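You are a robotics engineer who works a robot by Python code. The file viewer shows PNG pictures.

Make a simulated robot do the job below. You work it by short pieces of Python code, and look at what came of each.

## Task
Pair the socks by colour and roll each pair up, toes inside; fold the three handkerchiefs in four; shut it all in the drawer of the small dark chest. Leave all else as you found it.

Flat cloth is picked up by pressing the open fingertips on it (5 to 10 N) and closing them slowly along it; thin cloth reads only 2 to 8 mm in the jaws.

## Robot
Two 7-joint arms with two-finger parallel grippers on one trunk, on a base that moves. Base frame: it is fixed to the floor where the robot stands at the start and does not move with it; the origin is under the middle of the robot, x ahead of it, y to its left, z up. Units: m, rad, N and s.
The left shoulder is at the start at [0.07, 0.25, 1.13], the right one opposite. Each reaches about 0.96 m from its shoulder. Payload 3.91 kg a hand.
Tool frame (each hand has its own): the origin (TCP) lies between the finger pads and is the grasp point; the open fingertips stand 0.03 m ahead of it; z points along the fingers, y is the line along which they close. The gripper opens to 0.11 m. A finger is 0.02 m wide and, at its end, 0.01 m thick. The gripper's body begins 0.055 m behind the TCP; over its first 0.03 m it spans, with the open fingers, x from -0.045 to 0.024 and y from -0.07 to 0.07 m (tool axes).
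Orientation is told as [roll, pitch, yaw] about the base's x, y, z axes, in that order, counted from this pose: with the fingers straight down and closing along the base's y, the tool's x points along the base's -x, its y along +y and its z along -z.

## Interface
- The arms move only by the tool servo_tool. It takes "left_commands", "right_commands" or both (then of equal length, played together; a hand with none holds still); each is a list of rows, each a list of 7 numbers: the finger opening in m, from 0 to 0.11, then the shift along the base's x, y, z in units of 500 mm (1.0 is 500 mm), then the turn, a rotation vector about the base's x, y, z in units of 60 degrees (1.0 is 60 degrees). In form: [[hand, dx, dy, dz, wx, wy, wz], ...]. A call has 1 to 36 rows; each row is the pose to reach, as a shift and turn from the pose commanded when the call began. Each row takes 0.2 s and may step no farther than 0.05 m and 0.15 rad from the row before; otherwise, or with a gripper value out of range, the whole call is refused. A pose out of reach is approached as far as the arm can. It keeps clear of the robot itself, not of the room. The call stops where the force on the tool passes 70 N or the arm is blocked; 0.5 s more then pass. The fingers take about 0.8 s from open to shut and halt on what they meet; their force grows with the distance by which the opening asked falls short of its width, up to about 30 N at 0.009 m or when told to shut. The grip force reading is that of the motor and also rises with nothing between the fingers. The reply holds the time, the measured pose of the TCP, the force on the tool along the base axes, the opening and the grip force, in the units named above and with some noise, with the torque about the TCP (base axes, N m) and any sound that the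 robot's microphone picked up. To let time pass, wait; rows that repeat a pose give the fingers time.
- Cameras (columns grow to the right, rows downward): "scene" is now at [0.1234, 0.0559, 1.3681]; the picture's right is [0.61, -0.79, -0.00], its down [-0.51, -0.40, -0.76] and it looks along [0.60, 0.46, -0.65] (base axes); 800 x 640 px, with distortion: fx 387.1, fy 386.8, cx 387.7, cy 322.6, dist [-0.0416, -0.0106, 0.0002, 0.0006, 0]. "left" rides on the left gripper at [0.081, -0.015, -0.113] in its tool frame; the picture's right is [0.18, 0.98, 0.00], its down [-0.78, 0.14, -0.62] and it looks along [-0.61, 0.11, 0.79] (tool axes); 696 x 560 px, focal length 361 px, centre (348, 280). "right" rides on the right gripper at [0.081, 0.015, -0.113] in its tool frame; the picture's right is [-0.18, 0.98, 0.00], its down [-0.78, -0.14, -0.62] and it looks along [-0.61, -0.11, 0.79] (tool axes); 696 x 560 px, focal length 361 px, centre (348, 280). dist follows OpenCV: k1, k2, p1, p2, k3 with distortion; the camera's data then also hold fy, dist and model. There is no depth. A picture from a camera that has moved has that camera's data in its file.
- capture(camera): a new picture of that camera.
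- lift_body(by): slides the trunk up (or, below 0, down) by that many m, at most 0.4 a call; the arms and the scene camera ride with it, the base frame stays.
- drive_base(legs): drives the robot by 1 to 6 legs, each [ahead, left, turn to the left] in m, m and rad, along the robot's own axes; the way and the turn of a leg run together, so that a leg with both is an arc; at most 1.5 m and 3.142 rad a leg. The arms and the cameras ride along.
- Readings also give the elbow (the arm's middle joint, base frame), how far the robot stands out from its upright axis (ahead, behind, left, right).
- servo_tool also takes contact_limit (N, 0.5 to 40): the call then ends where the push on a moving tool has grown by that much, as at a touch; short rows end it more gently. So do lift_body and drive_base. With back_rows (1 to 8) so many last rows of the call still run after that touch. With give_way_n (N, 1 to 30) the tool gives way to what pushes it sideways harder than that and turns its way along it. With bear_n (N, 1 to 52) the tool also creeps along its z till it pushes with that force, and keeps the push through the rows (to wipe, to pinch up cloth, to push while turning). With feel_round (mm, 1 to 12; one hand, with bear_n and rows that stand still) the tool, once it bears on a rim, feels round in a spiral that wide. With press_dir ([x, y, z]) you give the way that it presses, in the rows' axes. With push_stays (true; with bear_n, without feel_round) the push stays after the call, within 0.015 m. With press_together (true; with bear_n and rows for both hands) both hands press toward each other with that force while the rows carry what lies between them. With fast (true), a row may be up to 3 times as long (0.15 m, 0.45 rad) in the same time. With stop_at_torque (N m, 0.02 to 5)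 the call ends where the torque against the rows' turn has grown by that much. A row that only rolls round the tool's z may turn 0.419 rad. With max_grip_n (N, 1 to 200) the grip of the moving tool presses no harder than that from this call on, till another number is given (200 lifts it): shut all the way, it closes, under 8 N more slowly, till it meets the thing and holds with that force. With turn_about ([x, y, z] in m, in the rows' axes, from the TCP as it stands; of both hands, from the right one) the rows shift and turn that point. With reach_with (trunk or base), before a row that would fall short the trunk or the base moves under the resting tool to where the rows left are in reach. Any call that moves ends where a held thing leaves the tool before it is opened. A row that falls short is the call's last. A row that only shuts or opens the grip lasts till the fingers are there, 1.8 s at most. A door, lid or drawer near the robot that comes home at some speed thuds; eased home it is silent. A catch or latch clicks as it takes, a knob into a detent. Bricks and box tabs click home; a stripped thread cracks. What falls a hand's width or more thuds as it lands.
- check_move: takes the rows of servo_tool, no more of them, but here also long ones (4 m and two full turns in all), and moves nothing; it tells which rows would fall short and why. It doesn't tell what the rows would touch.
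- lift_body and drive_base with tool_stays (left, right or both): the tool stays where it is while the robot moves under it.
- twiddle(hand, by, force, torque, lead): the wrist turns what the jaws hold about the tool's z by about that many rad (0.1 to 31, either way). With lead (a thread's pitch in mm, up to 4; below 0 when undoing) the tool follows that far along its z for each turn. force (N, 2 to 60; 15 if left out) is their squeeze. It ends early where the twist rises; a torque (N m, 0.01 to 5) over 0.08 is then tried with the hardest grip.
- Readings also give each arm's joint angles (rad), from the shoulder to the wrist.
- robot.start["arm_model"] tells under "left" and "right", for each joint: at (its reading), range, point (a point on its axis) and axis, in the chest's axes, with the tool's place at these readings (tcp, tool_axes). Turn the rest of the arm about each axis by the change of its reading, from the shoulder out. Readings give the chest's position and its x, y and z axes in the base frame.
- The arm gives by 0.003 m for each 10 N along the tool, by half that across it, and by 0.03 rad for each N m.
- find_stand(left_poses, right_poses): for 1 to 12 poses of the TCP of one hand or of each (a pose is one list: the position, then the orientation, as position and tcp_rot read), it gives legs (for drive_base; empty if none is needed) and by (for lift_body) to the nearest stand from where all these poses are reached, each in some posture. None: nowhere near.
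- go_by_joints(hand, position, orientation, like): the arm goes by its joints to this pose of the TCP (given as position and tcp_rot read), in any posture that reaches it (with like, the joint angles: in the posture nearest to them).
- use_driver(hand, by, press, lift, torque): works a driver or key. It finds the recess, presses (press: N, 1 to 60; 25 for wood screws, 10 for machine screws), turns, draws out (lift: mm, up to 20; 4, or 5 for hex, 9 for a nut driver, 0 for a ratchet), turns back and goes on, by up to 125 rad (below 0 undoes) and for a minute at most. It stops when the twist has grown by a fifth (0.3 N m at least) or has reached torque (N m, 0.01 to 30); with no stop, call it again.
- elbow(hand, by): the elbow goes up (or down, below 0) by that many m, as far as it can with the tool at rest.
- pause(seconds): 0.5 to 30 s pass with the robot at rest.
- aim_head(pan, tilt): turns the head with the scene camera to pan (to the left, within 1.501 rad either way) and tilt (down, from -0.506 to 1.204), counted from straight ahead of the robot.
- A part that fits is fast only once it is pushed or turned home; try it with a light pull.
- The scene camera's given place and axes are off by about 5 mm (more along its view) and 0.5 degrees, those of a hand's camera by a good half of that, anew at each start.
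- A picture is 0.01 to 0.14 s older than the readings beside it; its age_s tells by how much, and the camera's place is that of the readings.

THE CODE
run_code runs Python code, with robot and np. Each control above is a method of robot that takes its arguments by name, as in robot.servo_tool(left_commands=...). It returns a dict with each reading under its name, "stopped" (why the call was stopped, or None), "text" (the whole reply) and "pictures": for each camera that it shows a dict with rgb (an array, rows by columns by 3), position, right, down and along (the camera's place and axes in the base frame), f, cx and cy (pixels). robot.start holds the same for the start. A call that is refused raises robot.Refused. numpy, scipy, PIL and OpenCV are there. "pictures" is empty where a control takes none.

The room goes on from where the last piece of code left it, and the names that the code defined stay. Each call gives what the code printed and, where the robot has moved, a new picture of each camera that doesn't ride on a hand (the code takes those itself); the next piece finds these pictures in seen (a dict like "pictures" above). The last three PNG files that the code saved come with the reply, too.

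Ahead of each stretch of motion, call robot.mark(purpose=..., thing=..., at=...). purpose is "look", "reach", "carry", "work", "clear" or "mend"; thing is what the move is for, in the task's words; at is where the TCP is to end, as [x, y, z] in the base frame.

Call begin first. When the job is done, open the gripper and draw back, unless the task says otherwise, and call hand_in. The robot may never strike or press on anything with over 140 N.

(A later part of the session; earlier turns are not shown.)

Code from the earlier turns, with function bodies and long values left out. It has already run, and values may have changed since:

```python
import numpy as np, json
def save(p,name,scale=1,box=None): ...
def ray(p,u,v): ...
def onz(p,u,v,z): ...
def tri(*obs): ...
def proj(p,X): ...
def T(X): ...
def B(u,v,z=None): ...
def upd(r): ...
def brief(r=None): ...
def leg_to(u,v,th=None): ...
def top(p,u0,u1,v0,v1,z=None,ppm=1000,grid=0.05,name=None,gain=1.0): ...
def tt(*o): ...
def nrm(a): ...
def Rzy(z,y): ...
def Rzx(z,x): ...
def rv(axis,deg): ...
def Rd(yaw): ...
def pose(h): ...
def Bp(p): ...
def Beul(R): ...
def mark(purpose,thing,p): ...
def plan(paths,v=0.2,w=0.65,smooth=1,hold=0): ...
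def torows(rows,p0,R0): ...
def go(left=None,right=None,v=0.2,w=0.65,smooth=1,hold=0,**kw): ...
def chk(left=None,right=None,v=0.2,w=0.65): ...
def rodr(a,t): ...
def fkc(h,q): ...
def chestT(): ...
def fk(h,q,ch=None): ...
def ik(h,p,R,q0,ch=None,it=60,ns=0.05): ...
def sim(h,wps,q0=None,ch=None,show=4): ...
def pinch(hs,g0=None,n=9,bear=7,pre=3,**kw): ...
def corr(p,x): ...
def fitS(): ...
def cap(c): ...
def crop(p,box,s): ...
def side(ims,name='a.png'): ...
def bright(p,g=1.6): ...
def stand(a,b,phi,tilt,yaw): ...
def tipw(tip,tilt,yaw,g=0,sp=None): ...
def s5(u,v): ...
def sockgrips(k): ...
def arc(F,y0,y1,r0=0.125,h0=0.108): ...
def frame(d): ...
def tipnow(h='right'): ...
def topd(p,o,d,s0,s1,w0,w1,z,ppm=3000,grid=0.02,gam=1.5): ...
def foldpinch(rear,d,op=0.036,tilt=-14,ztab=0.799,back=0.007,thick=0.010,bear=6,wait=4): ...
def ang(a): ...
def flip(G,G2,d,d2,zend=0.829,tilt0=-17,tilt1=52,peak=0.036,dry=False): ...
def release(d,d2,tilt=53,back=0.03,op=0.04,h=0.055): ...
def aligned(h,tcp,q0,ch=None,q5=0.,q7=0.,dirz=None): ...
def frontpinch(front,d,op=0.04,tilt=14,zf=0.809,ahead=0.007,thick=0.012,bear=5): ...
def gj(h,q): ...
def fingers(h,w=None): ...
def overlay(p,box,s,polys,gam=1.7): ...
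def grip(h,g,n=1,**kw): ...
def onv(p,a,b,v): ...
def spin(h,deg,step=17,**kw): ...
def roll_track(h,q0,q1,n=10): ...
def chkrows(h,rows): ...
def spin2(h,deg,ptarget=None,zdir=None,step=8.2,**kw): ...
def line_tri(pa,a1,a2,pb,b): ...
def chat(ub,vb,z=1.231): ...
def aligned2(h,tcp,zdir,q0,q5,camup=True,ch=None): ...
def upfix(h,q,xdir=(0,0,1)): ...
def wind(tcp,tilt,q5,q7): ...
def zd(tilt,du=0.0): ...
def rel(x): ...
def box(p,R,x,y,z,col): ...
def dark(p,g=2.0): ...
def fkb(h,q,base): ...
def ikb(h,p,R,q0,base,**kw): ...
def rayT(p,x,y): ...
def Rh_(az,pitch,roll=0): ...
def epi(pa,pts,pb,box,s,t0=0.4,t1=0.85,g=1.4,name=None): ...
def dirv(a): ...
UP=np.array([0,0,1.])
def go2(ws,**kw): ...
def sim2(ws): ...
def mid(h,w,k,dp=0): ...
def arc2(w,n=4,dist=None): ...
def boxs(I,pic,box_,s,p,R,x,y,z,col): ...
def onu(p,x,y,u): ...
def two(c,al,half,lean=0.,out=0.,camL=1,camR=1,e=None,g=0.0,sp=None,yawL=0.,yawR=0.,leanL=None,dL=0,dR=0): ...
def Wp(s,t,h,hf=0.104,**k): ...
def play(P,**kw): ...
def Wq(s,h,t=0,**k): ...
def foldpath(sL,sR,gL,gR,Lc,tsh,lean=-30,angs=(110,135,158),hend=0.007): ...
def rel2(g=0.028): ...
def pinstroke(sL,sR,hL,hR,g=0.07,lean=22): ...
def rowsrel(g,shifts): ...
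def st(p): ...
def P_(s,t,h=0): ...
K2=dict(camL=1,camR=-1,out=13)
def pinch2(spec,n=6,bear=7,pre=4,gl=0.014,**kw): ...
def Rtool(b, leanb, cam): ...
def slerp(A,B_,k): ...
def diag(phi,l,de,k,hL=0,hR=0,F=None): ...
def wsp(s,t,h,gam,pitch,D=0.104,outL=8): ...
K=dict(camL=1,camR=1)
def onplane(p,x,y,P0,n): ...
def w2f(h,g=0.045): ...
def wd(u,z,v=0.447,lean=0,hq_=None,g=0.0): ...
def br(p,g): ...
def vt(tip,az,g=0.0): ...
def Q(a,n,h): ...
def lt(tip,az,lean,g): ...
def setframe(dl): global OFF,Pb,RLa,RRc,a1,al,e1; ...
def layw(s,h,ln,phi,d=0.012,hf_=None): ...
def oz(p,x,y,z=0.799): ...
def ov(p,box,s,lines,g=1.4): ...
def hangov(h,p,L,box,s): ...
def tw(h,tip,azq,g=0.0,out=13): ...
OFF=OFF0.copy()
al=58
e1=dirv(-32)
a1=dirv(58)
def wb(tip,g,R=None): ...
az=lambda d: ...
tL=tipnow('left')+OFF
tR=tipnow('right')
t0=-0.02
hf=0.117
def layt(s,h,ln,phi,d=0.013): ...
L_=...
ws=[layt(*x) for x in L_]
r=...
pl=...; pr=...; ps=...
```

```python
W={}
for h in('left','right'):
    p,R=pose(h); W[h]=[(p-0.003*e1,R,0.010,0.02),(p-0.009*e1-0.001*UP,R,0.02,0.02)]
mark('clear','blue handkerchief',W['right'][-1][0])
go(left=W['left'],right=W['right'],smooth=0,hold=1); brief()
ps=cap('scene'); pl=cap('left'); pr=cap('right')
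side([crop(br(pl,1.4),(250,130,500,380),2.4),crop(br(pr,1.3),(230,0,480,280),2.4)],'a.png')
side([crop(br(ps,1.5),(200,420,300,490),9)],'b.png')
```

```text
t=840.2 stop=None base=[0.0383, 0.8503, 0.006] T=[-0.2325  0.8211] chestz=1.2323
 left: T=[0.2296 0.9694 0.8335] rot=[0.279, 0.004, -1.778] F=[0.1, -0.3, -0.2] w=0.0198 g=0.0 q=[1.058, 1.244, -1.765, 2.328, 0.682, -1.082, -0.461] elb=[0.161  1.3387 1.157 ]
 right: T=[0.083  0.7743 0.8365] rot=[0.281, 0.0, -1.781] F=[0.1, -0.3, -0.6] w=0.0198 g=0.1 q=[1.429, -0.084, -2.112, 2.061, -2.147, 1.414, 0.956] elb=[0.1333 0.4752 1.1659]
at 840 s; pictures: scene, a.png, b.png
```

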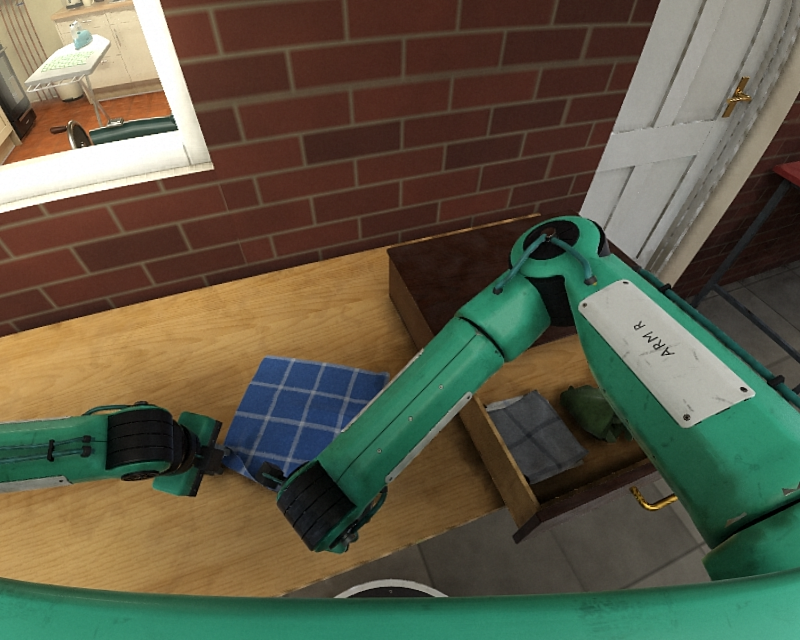

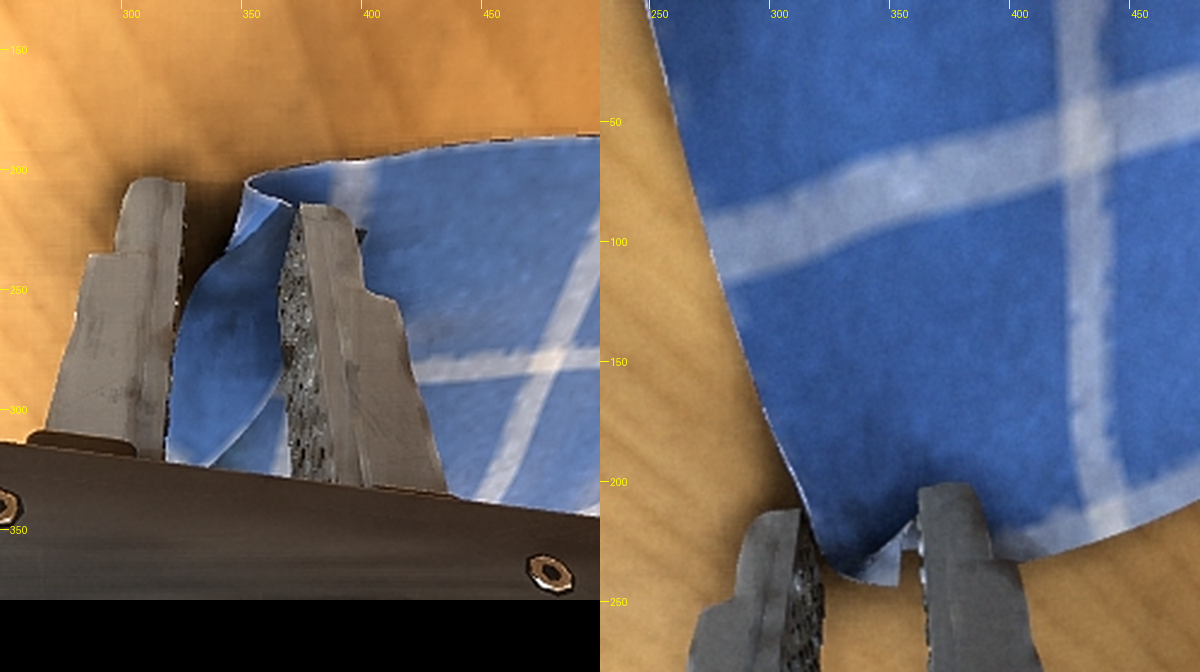

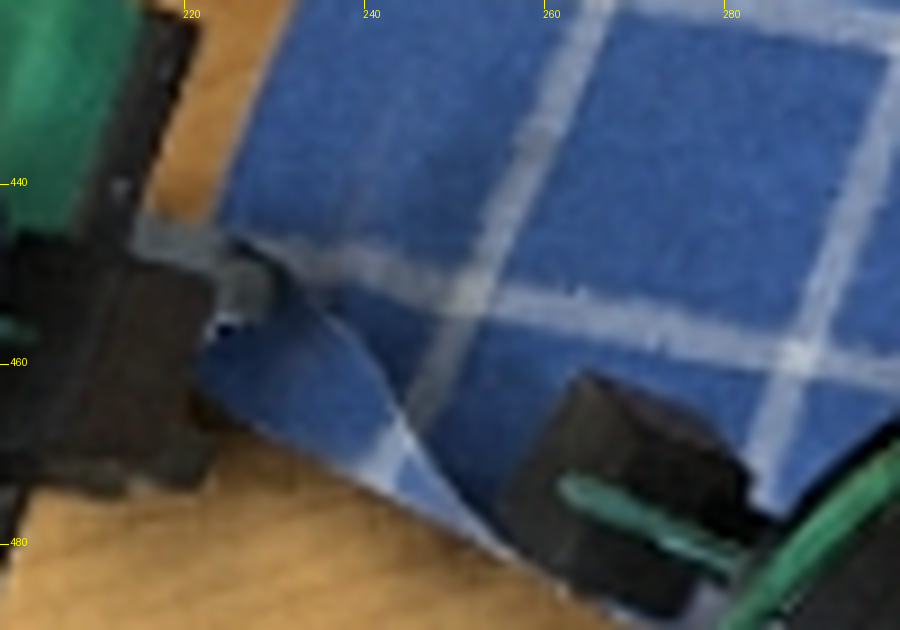

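```python
tl=tipnow('left'); tr=tipnow('right'); print(st(tl),st(tr))
def lw(tip,ln,g): R=rv(np.cross(UP,e1),ln)@Rzx(-UP,a1); return (np.array(tip)-0.03*R[:,2],R,g)
def at(tp,ds,z): return np.r_[(tp+ds*e1)[:2],z]
wl=[lw(at(tl,-0.012,0.8035),-7,0.016),lw(at(tl,-0.03,0.803),0,0.012),lw(at(tl,-0.058,0.803),0,0.012),lw(at(tl,-0.062,0.83),0,0.016)]
wr=[lw(at(tr,-0.008,0.805),-8,0.016),lw(at(tr,-0.02,0.804),-2,0.012),lw(at(tr,-0.04,0.804),0,0.012),lw(at(tr,-0.042,0.83),0,0.016)]
r=robot.check_move(left_commands=torows(wl,*pose('left')),right_commands=torows(wr,*pose('right'))); print(r['text'][:400])
if 'every row' in r['text']:
    mark('work','blue handkerchief',wl[-1][0])
    go(left=wl,right=wr,v=0.055,hold=1); brief()
    ps=cap('scene'); pl=cap('left'); pr=cap('right')
    side([crop(br(pl,1.2),(200,50,696,400),1.4),crop(br(pr,1.2),(200,0,696,350),1.4)],'a.png')
    side([crop(br(ps,1.5),(190,420,310,510),8)],'b.png')
```

```text
[-0.0109  0.1054  0.0067] [-0.0317 -0.1378  0.0097]
every row is in reach
t=842.8 stop=None base=[0.0383, 0.8503, 0.006] T=[-0.2325  0.8211] chestz=1.2323
 left: T=[0.1842 0.9975 0.8602] rot=[0.005, 0.0, -1.775] F=[0.6, -0.2, -0.4] w=0.0168 g=0.0 q=[1.122, 1.283, -1.745, 2.389, 1.014, -1.267, -0.576] elb=[0.1546 1.3475 1.172 ]
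 right: T=[0.0549 0.7923 0.8603] rot=[0.005, 0.002, -1.772] F=[0.2, -0.7, -0.2] w=0.0159 g=0.0 q=[1.407, 0.0, -1.997, 2.091, -1.946, 1.299, 0.817] elb=[0.1234 0.445  1.1589]
at 843 s; pictures: scene, a.png, b.png
```

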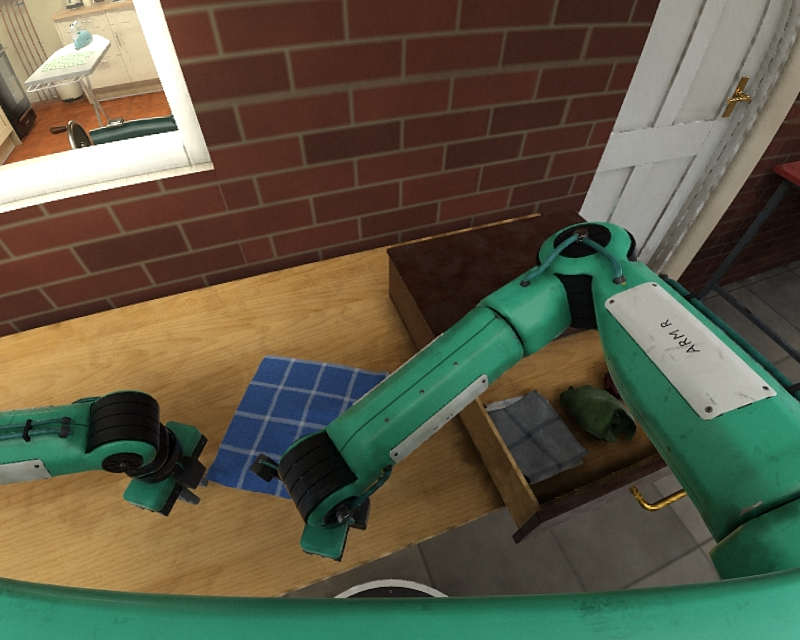

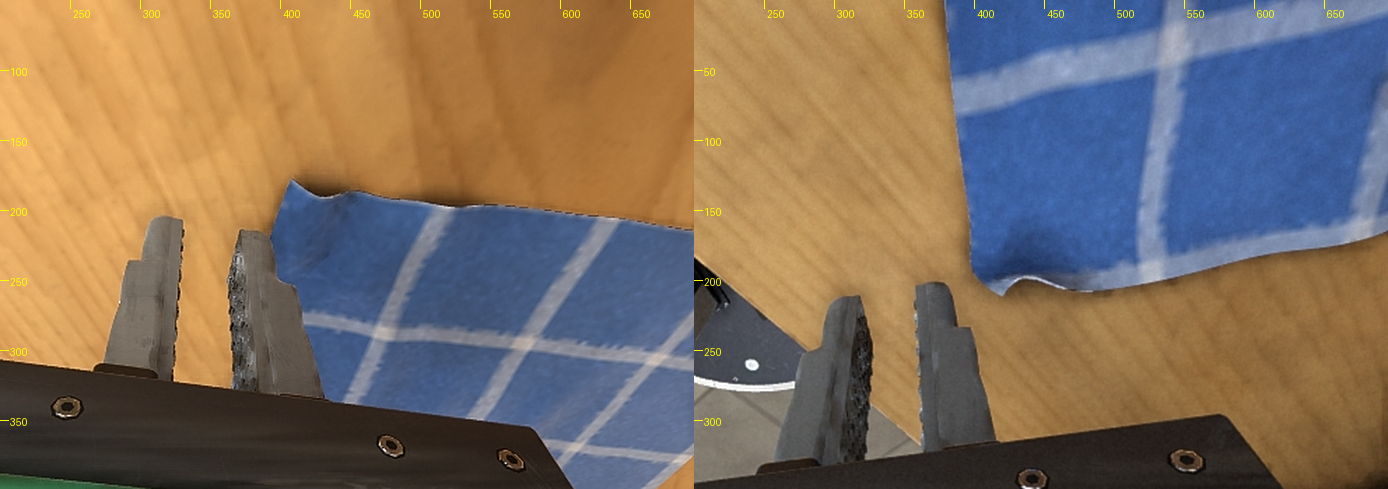

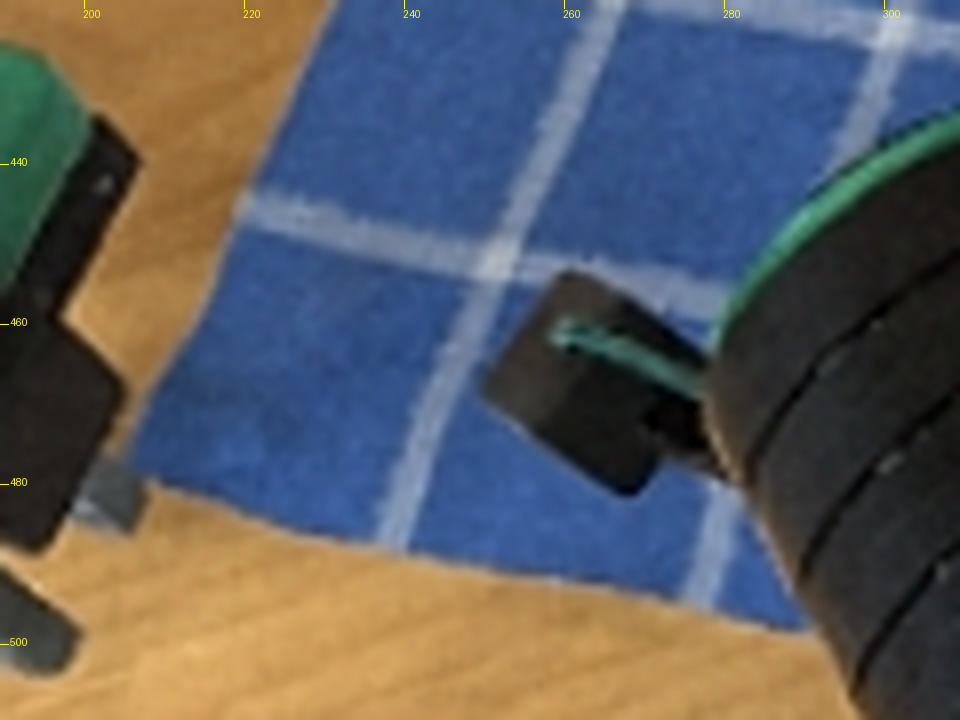

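```python
cL=oz(pl,640,205); print(cL,st(cL), st(oz(pr,691,166)))
sc=st(cL)[0]; 
Wh=two(P_(sc,-0.018,0.045),al,0.118,g=0.038,**K)
Wm=two(P_(0.0,-0.018,0.05),al,0.12,g=0.028,**K)
mark('reach','blue handkerchief',Wh['right'][0])
go2([Wm,Wh],v=0.16,hold=1); brief()
ps=cap('scene'); pl=cap('left'); pr=cap('right')
side([crop(br(pl,1.2),(0,0,696,400),1),crop(br(pr,1.2),(0,0,696,400),1)],'a.png')
side([crop(br(ps,1.5),(190,340,410,530),5)],'c.png')
```

```text
[0.3267 0.937  0.799 ] [0.0804 0.1293 0.001 ] [ 0.0992 -0.1502  0.001 ]
t=844.9 stop=None base=[0.0383, 0.8503, 0.006] T=[-0.2325  0.8211] chestz=1.2333
 left: T=[0.3211 0.9158 0.8711] rot=[-0.002, 0.004, -1.779] F=[0.5, 0.2, -0.3] w=0.0381 g=0.1 q=[1.267, 1.0, -1.674, 2.0, 1.258, -1.319, -0.737] elb=[0.2356 1.2632 1.1619]
 right: T=[0.1854 0.7119 0.8732] rot=[-0.002, -0.002, -1.779] F=[-0.1, -0.8, 0.0] w=0.0378 g=0.0 q=[1.492, 0.187, -1.948, 1.871, -1.773, 1.223, 0.379] elb=[0.0995 0.3748 1.1949]
at 845 s; pictures: scene, a.png, c.png
```

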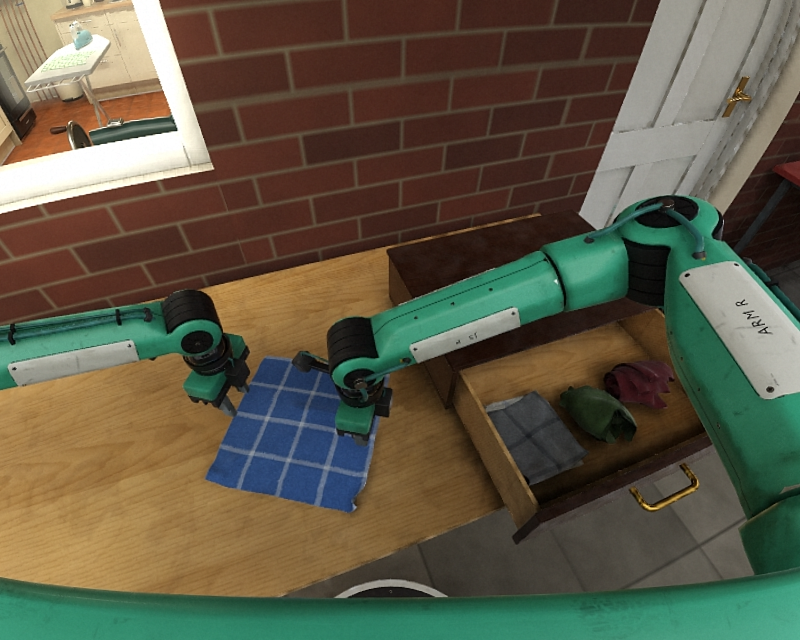

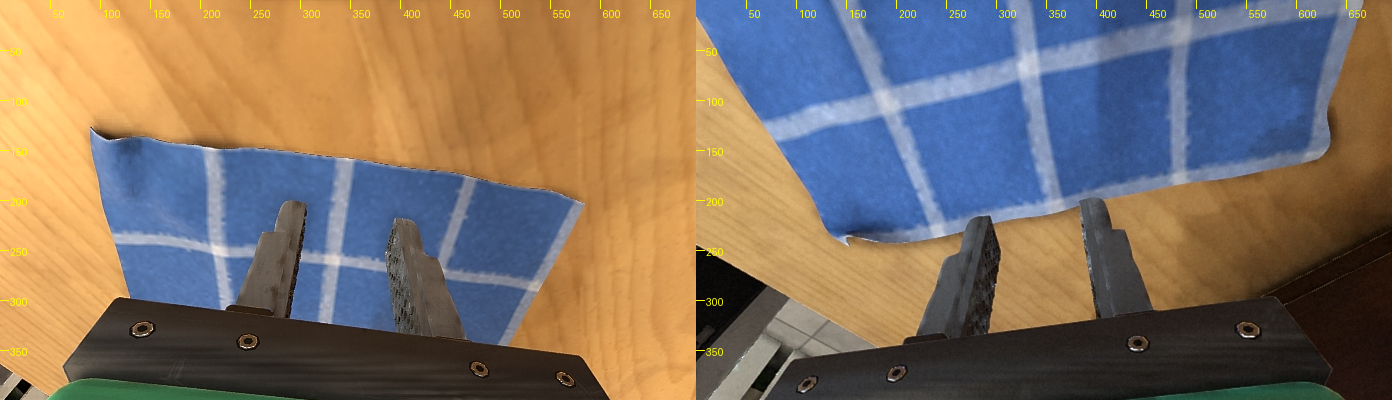

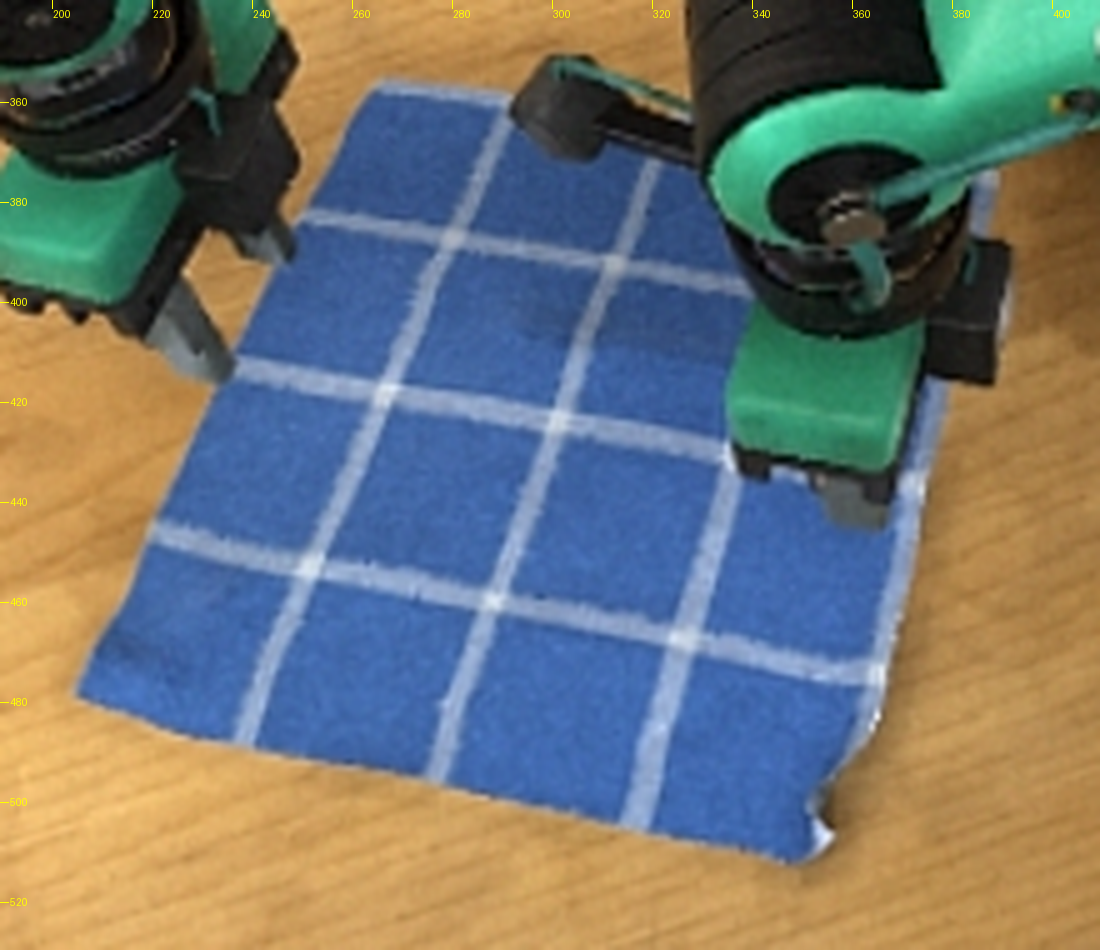

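```python
cl=[oz(pl,91,128,0.801),oz(pl,585,204)]; print(cl,(cl[0]+cl[1])/2,np.linalg.norm(cl[0]-cl[1]))
mL=oz(pl,355,159); mR=oz(pr,365,210); print(mL,mR, az(mL+OFF-mR), np.linalg.norm(mL+OFF-mR), az(cl[1]-cl[0])+90)
aa=dirv(59)
tl=np.r_[mL[:2],0.801]-0.014*aa; tr=np.r_[mR[:2],0.802]+0.014*aa
mark('reach','blue handkerchief',tr+0.027*UP)
go(left=[vt(tl+0.012*UP,59,0.038),vt(tl,59,0.038)+(0.04,)],right=[vt(tr+0.012*UP,59,0.038),vt(tr,59,0.038)+(0.04,)],v=0.1)
r=pinch2({'left':[0,0,0],'right':[0,0,0]},n=5,bear=7,pre=3,max_grip_n=26); brief()
ps=cap('scene'); pl=cap('left'); pr=cap('right')
side([crop(br(pl,1.2),(0,0,696,400),1),crop(br(pr,1.2),(0,0,696,400),1)],'a.png')
tL=tipnow('left')+OFF; tR=tipnow('right'); print(st(tL),st(tR),np.linalg.norm(tL-tR),az(tL-tR))
```

```text
[array([0.2176, 0.993 , 0.801 ]), array([0.4409, 0.8592, 0.799 ])] [0.3292 0.9261 0.8   ] 0.2603810769141365
[0.3308 0.9306 0.799 ] [0.1857 0.6942 0.799 ] 60.02281769177965 0.2694037294789175 59.07148134920777
t=850.2 stop=None base=[0.0383, 0.8503, 0.006] T=[-0.2325  0.8211] chestz=1.2333
 left: T=[0.324  0.9178 0.8295] rot=[-0.002, -0.004, -1.761] F=[-0.1, -0.8, 6.8] w=0.0021 g=29.5 q=[1.196, 0.976, -1.689, 1.934, 1.208, -1.251, -0.74] elb=[0.2344 1.2575 1.143 ]
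 right: T=[0.1936 0.7069 0.8297] rot=[-0.003, 0.002, -1.761] F=[0.3, -0.5, 6.5] w=0.0018 g=29.9 q=[1.422, 0.178, -1.988, 1.792, -1.827, 1.175, 0.323] elb=[0.0976 0.3787 1.167 ]
[0.0809 0.1033 0.0035] [ 0.0893 -0.1363  0.0017] 0.23977665678503046 60.01245739901186
at 850 s; pictures: scene, a.png
```

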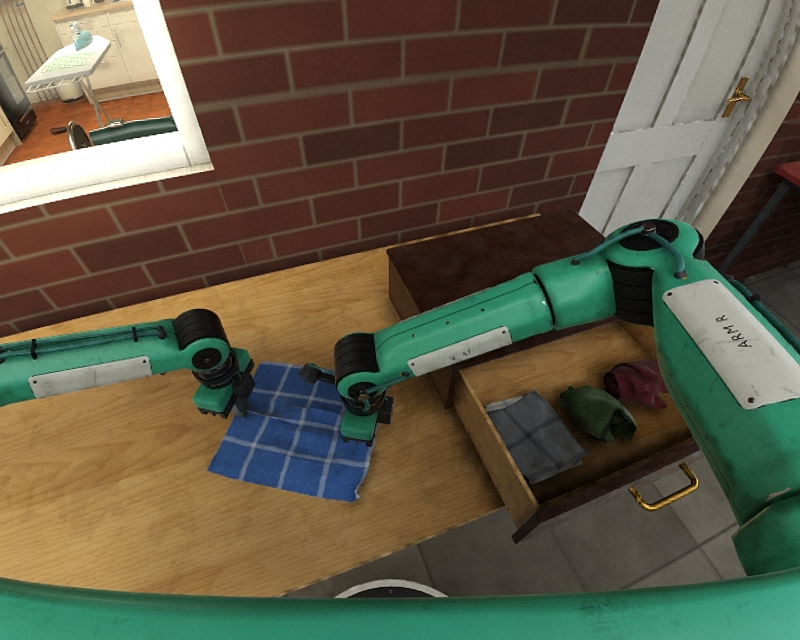

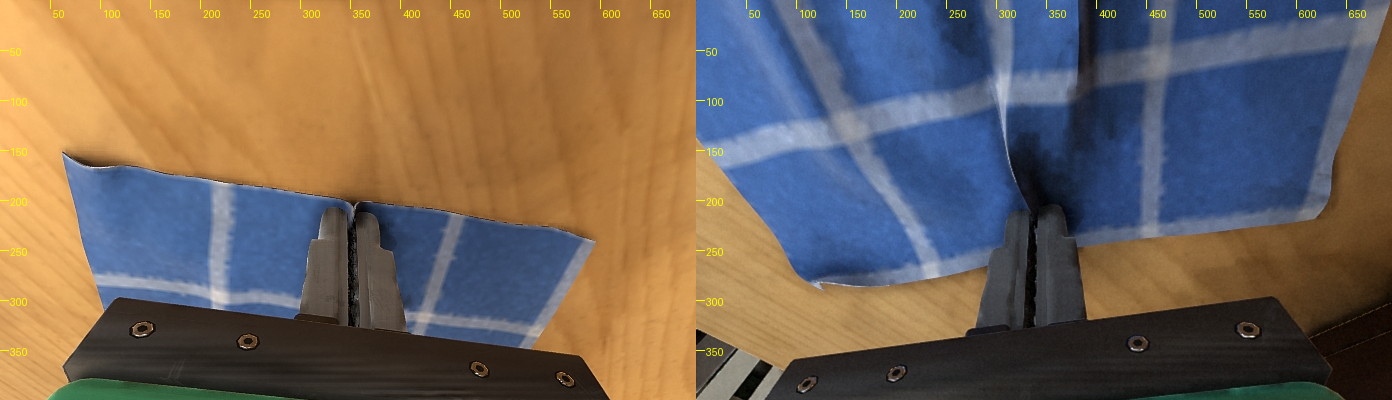

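```python
print([np.round((oz(pl,*xy)-tipnow('left'))@dirv(-31),4) for xy in((63,152),(596,241))],[np.round((oz(pr,*xy)-tipnow('right'))@dirv(-31),4) for xy in((110,282),(632,205))])
hf=0.1192; t0=-0.01
ws=[two(P_(0.085,-0.0165,0.03),60,hf,**K),two(P_(0.072,-0.014,0.11),59.3,hf,**K),two(P_(0.025,t0,0.142),al,hf,**K)]
mark('work','blue handkerchief',ws[-1]['right'][0])
go2(ws,v=0.11,hold=2); brief()
ps=cap('scene'); pl=cap('left'); pr=cap('right')
side([hangov('left',pl,0.114,(280,80,420,260),4),hangov('right',pr,0.114,(260,0,440,260),3)],'a.png')
side([crop(br(ps,1.5),(160,330,420,520),4)],'c.png')
```

```text
[np.float64(-0.1167), np.float64(0.1143)] [np.float64(-0.1223), np.float64(0.1254)]
t=852.7 stop=None base=[0.0383, 0.8503, 0.006] T=[-0.2325  0.8211] chestz=1.232
 left: T=[0.2801 0.9527 0.9648] rot=[0.007, 0.0, -1.775] F=[0.5, -0.2, -0.4] w=0.0018 g=30.2 q=[1.384, 1.173, -1.592, 2.234, 1.386, -1.459, -0.71] elb=[0.1986 1.3134 1.2002]
 right: T=[0.143  0.7467 0.9666] rot=[0.0, 0.002, -1.77] F=[-0.1, 0.1, -0.4] w=0.0018 g=30.1 q=[1.618, 0.15, -1.819, 2.037, -1.642, 1.333, 0.524] elb=[0.1085 0.3876 1.2468]
at 854 s; pictures: scene, a.png, c.png
```

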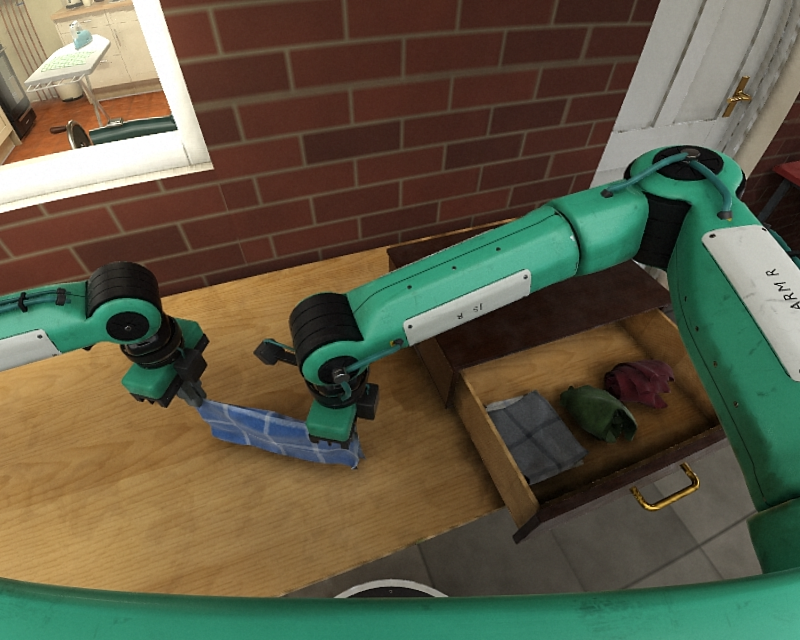

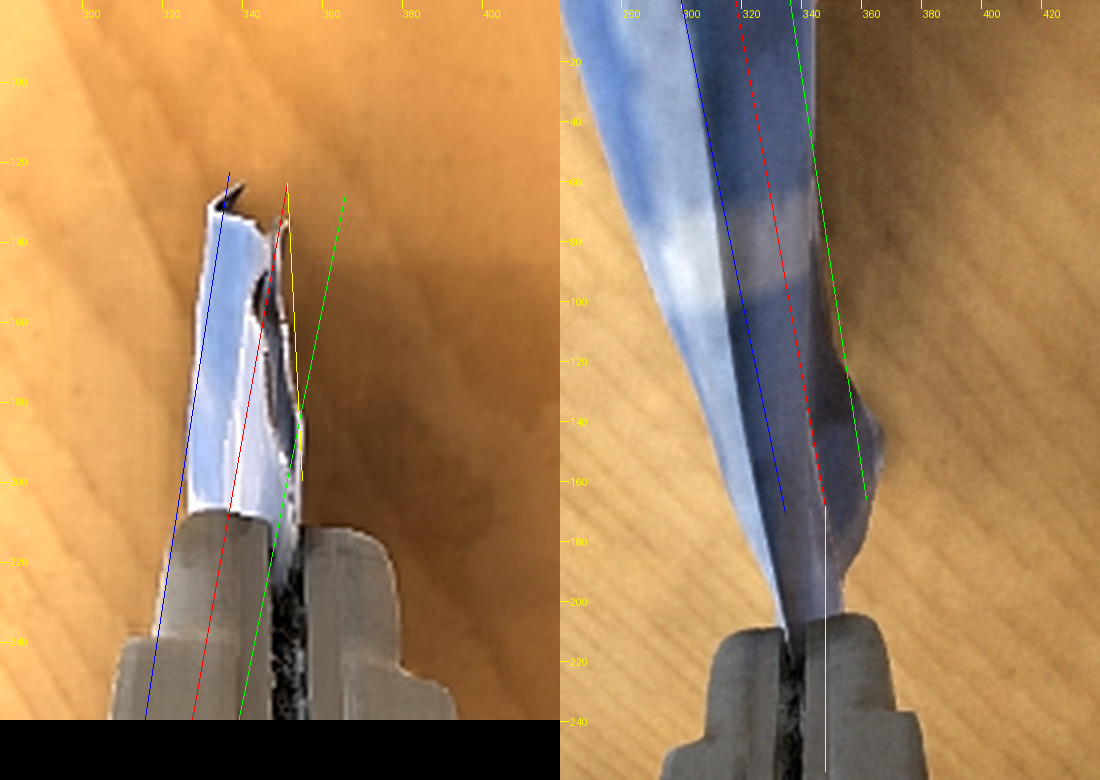

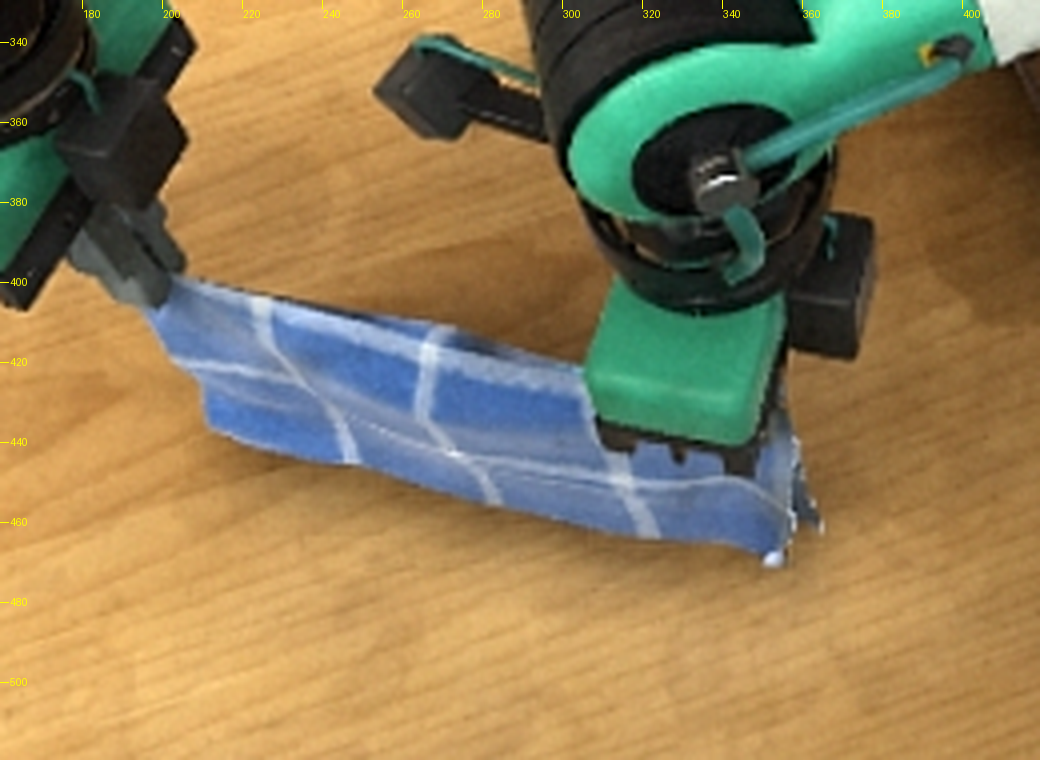

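```python
hf=0.1207; t0=-0.006
F1=[(0.025,0.129,0),(0.06,0.114,3),(0.09,0.088,7),(0.12,0.057,12),(0.148,0.03,17),(0.171,0.016,20),(0.187,0.011,20)]
ws=[two(P_(s,t0,h),al,hf,lean=l,**K) for s,h,l in F1]
mark('work','blue handkerchief',ws[-1]['right'][0])
go2(ws,v=0.12,hold=1); brief()
ps=cap('scene'); pl=cap('left'); pr=cap('right')
side([crop(br(pl,1.2),(0,0,696,400),1),crop(br(pr,1.2),(0,0,696,400),1)],'a.png')
side([crop(br(ps,1.5),(200,330,420,480),5)],'c.png')
```

```text
t=856.7 stop=None base=[0.0383, 0.8503, 0.006] T=[-0.2325  0.8211] chestz=1.2326
 left: T=[0.4284 0.8666 0.8345] rot=[-0.349, 0.0, -1.776] F=[0.3, -0.5, -0.2] w=0.0021 g=30.1 q=[1.265, 0.632, -1.644, 1.314, 1.553, -1.571, -1.091] elb=[0.2912 1.1309 1.1309]
 right: T=[0.2897 0.6577 0.8375] rot=[-0.347, -0.003, -1.777] F=[0.2, -0.6, 0.0] w=0.0018 g=29.8 q=[1.342, 0.188, -1.805, 1.318, -1.381, 1.33, -0.272] elb=[0.0907 0.3779 1.138 ]
at 857 s; pictures: scene, a.png, c.png
```

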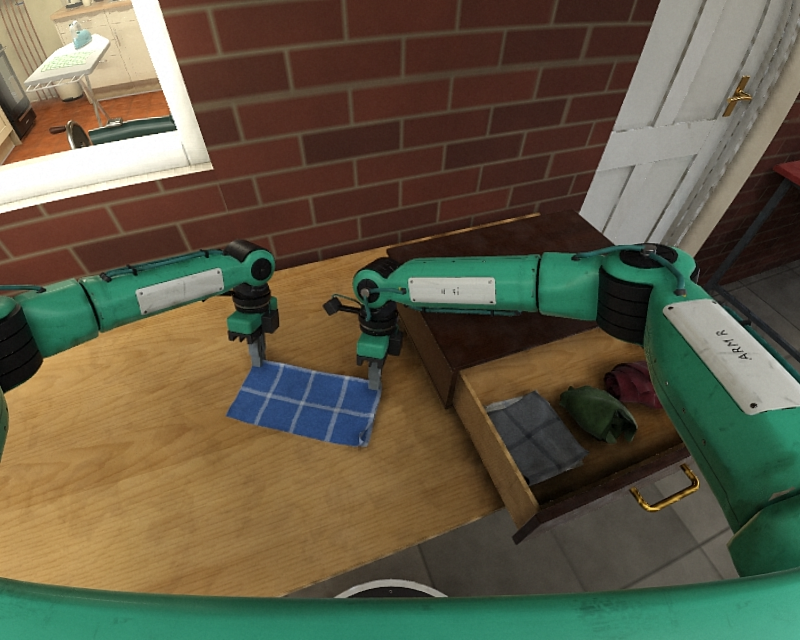

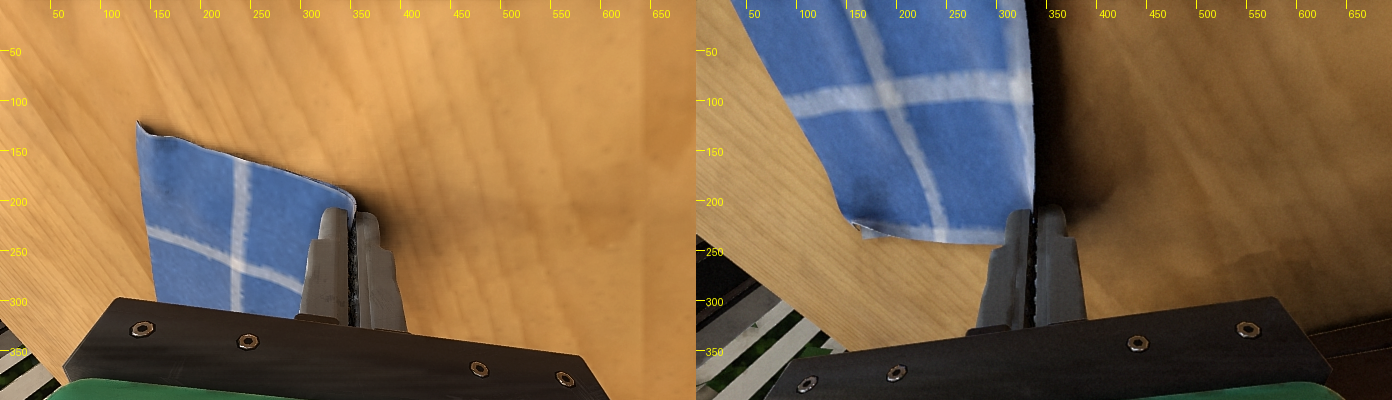

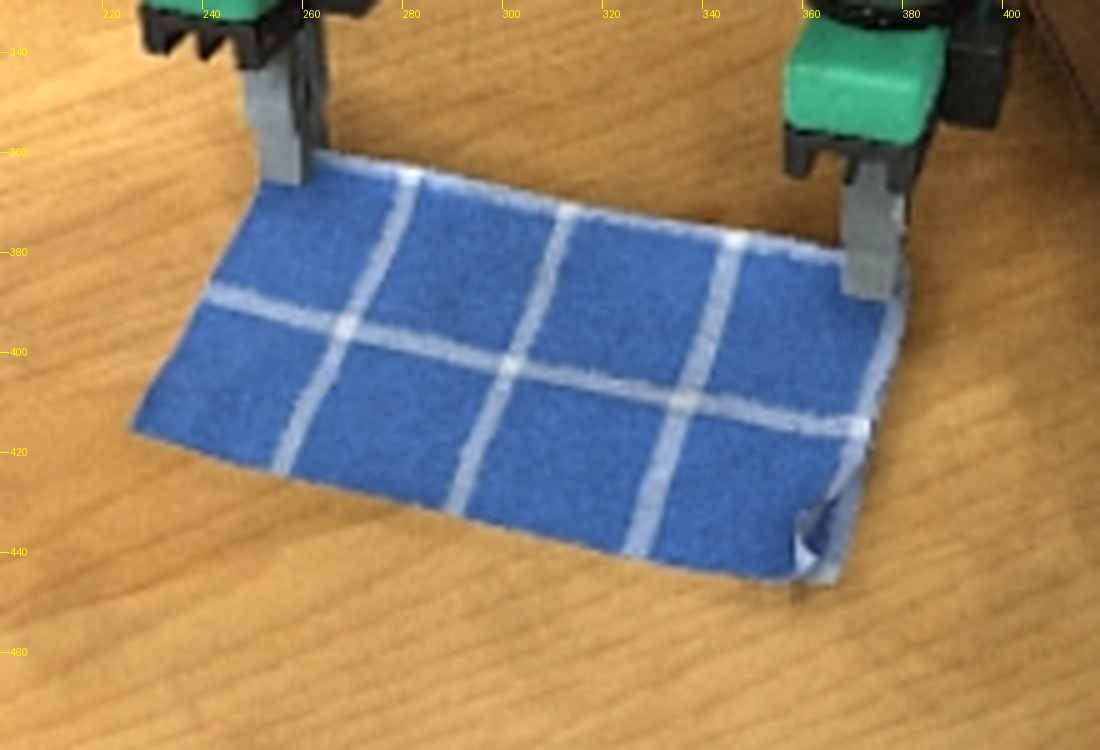

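```python
W=rel2(0.024)
Wh=two(P_(0.137,t0,0.06),al+90,0.055,g=0.045,dL=0.07*a1,dR=-0.07*a1,**K2)
mark('clear','blue handkerchief',W[-1]['right'][0])
go2(W,smooth=0)
mark('reach','blue handkerchief',Wh['right'][0])
go2([Wh],v=0.16,w=0.7,hold=1); brief()
ps=cap('scene'); pl=cap('left'); pr=cap('right')
side([crop(br(pl,1.2),(0,0,696,400),1),crop(br(pr,1.2),(0,0,696,400),1)],'a.png')
side([crop(br(pl,1.3),(190,70,290,140),5),crop(br(pr,1.5),(160,130,260,200),5)],'b.png')
side([crop(br(ps,1.5),(260,350,400,455),7)],'c.png')
```

```text
t=861.7 stop=None base=[0.0383, 0.8503, 0.006] T=[-0.2325  0.8211] chestz=1.2321
 left: T=[0.2973 0.8879 0.8855] rot=[-0.002, -0.23, -0.204] F=[0.2, -0.6, 0.0] w=0.0456 g=0.0 q=[1.154, 1.026, -1.569, 2.176, 0.984, -1.276, 1.016] elb=[0.2215 1.2738 1.1409]
 right: T=[0.3182 0.7003 0.8868] rot=[0.002, -0.229, 2.934] F=[-0.1, -0.2, -0.3] w=0.0453 g=0.1 q=[1.497, 0.075, -1.894, 1.314, -1.325, 1.265, 1.389] elb=[0.1187 0.4156 1.197 ]
at 862 s; pictures: scene, a.png, b.png, c.png
```

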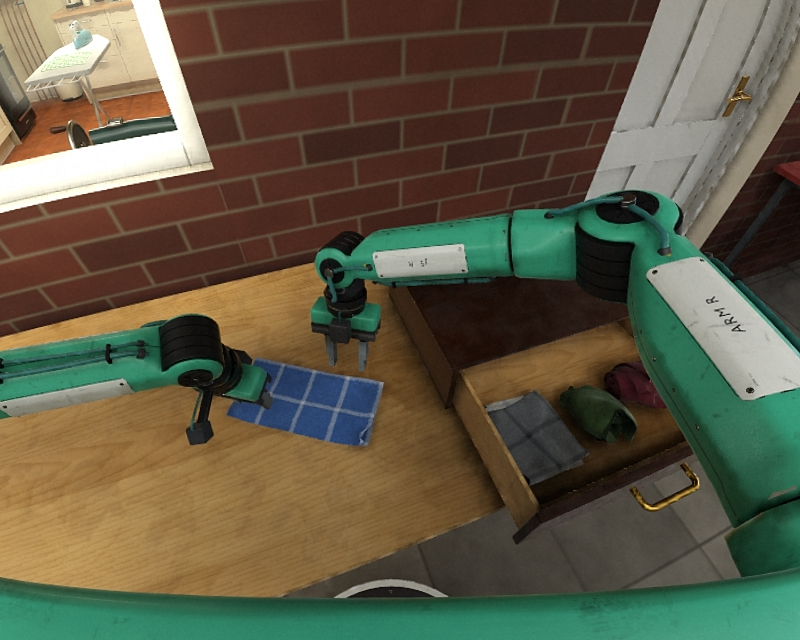

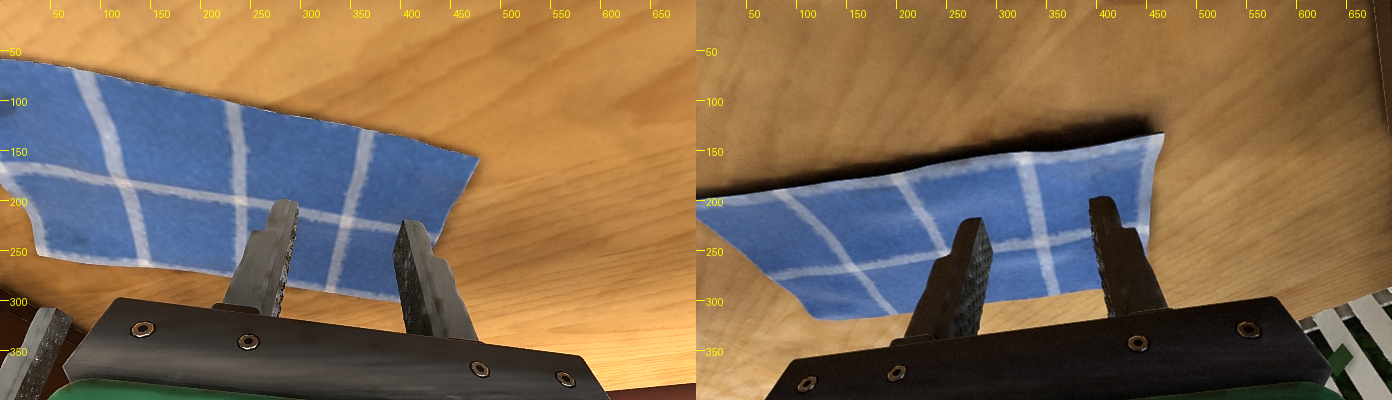

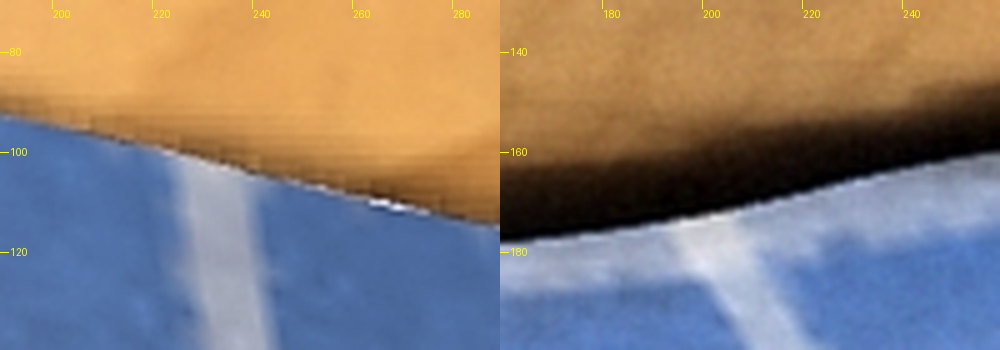

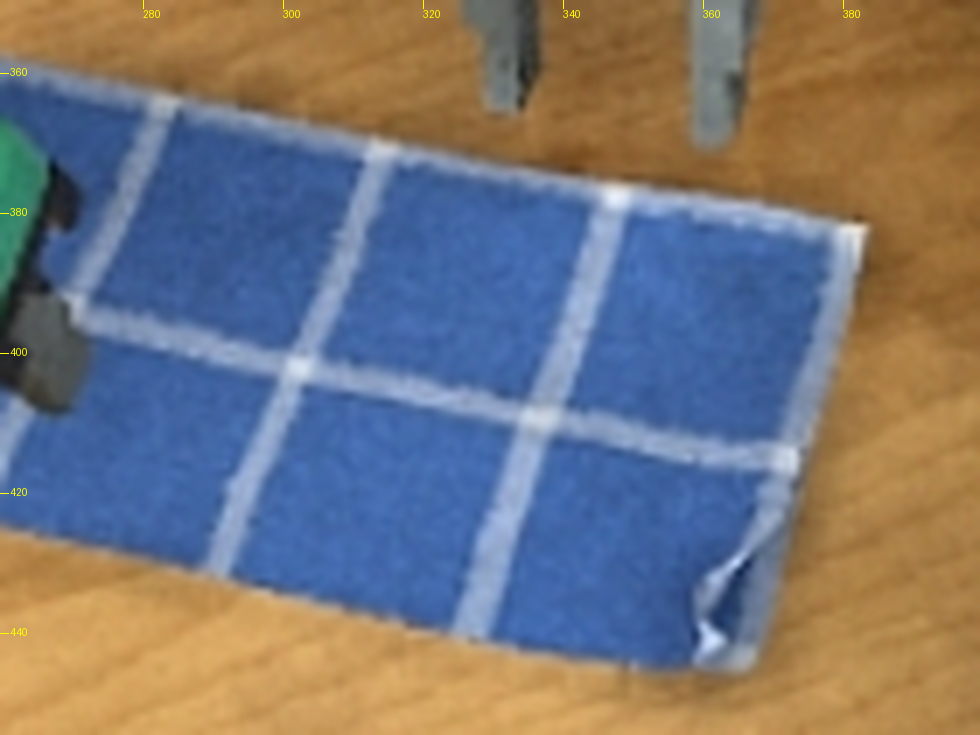

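```python
print(tt((ps,316.5,370),(pr,206.5,171.5)))
HL=oz(pl,224,101,0.80); CR=oz(pr,206.5,171.5,0.8095); print(HL,CR,az(CR-HL-OFF),np.linalg.norm((CR-HL-OFF)[:2]))
h1=oz(pl,80,68,0.8); h2=oz(pl,368,129,0.8); print(az(h2-h1))
azq=149.; ee=dirv(azq-180)
tr=np.r_[CR[:2],0.806]-0.007*ee; tl=np.r_[HL[:2],0.826]+0.022*ee
mark('reach','blue handkerchief',tr+0.025*UP)
go(left=[tw('left',tl+0.012*UP+0.01*a1,azq,0.045),tw('left',tl,azq,0.045)],right=[tw('right',tr+0.022*UP,azq,0.045),tw('right',tr,azq,0.045)+(0.045,)],v=0.1,hold=1); brief()
pl=cap('left'); pr=cap('right')
side([crop(br(pl,1.2),(0,0,696,400),1),crop(br(pr,1.2),(0,0,696,400),1)],'a.png')
```

```text
(array([0.3601, 0.7601, 0.8078]), [0.0012, 0.0012])
[0.2517 0.8368 0.8   ] [0.3599 0.7576 0.8095] -32.70256970434668 0.14106049478712607
56.880495827277784
t=863.9 stop=None base=[0.0383, 0.8503, 0.006] T=[-0.2325  0.8211] chestz=1.2321
 left: T=[0.2652 0.8293 0.8553] rot=[-0.003, -0.226, -0.188] F=[0.4, -0.4, -0.1] w=0.0456 g=0.1 q=[1.105, 0.846, -1.606, 2.145, 0.883, -1.332, 1.187] elb=[0.2483 1.2161 1.1059]
 right: T=[0.3597 0.7571 0.8351] rot=[-0.005, -0.223, 2.955] F=[-0.3, -0.7, 0.1] w=0.0453 g=0.0 q=[1.382, -0.138, -1.902, 0.977, -1.333, 1.267, 1.265] elb=[0.135  0.5002 1.152 ]
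at 864 s; pictures: scene, a.png
```

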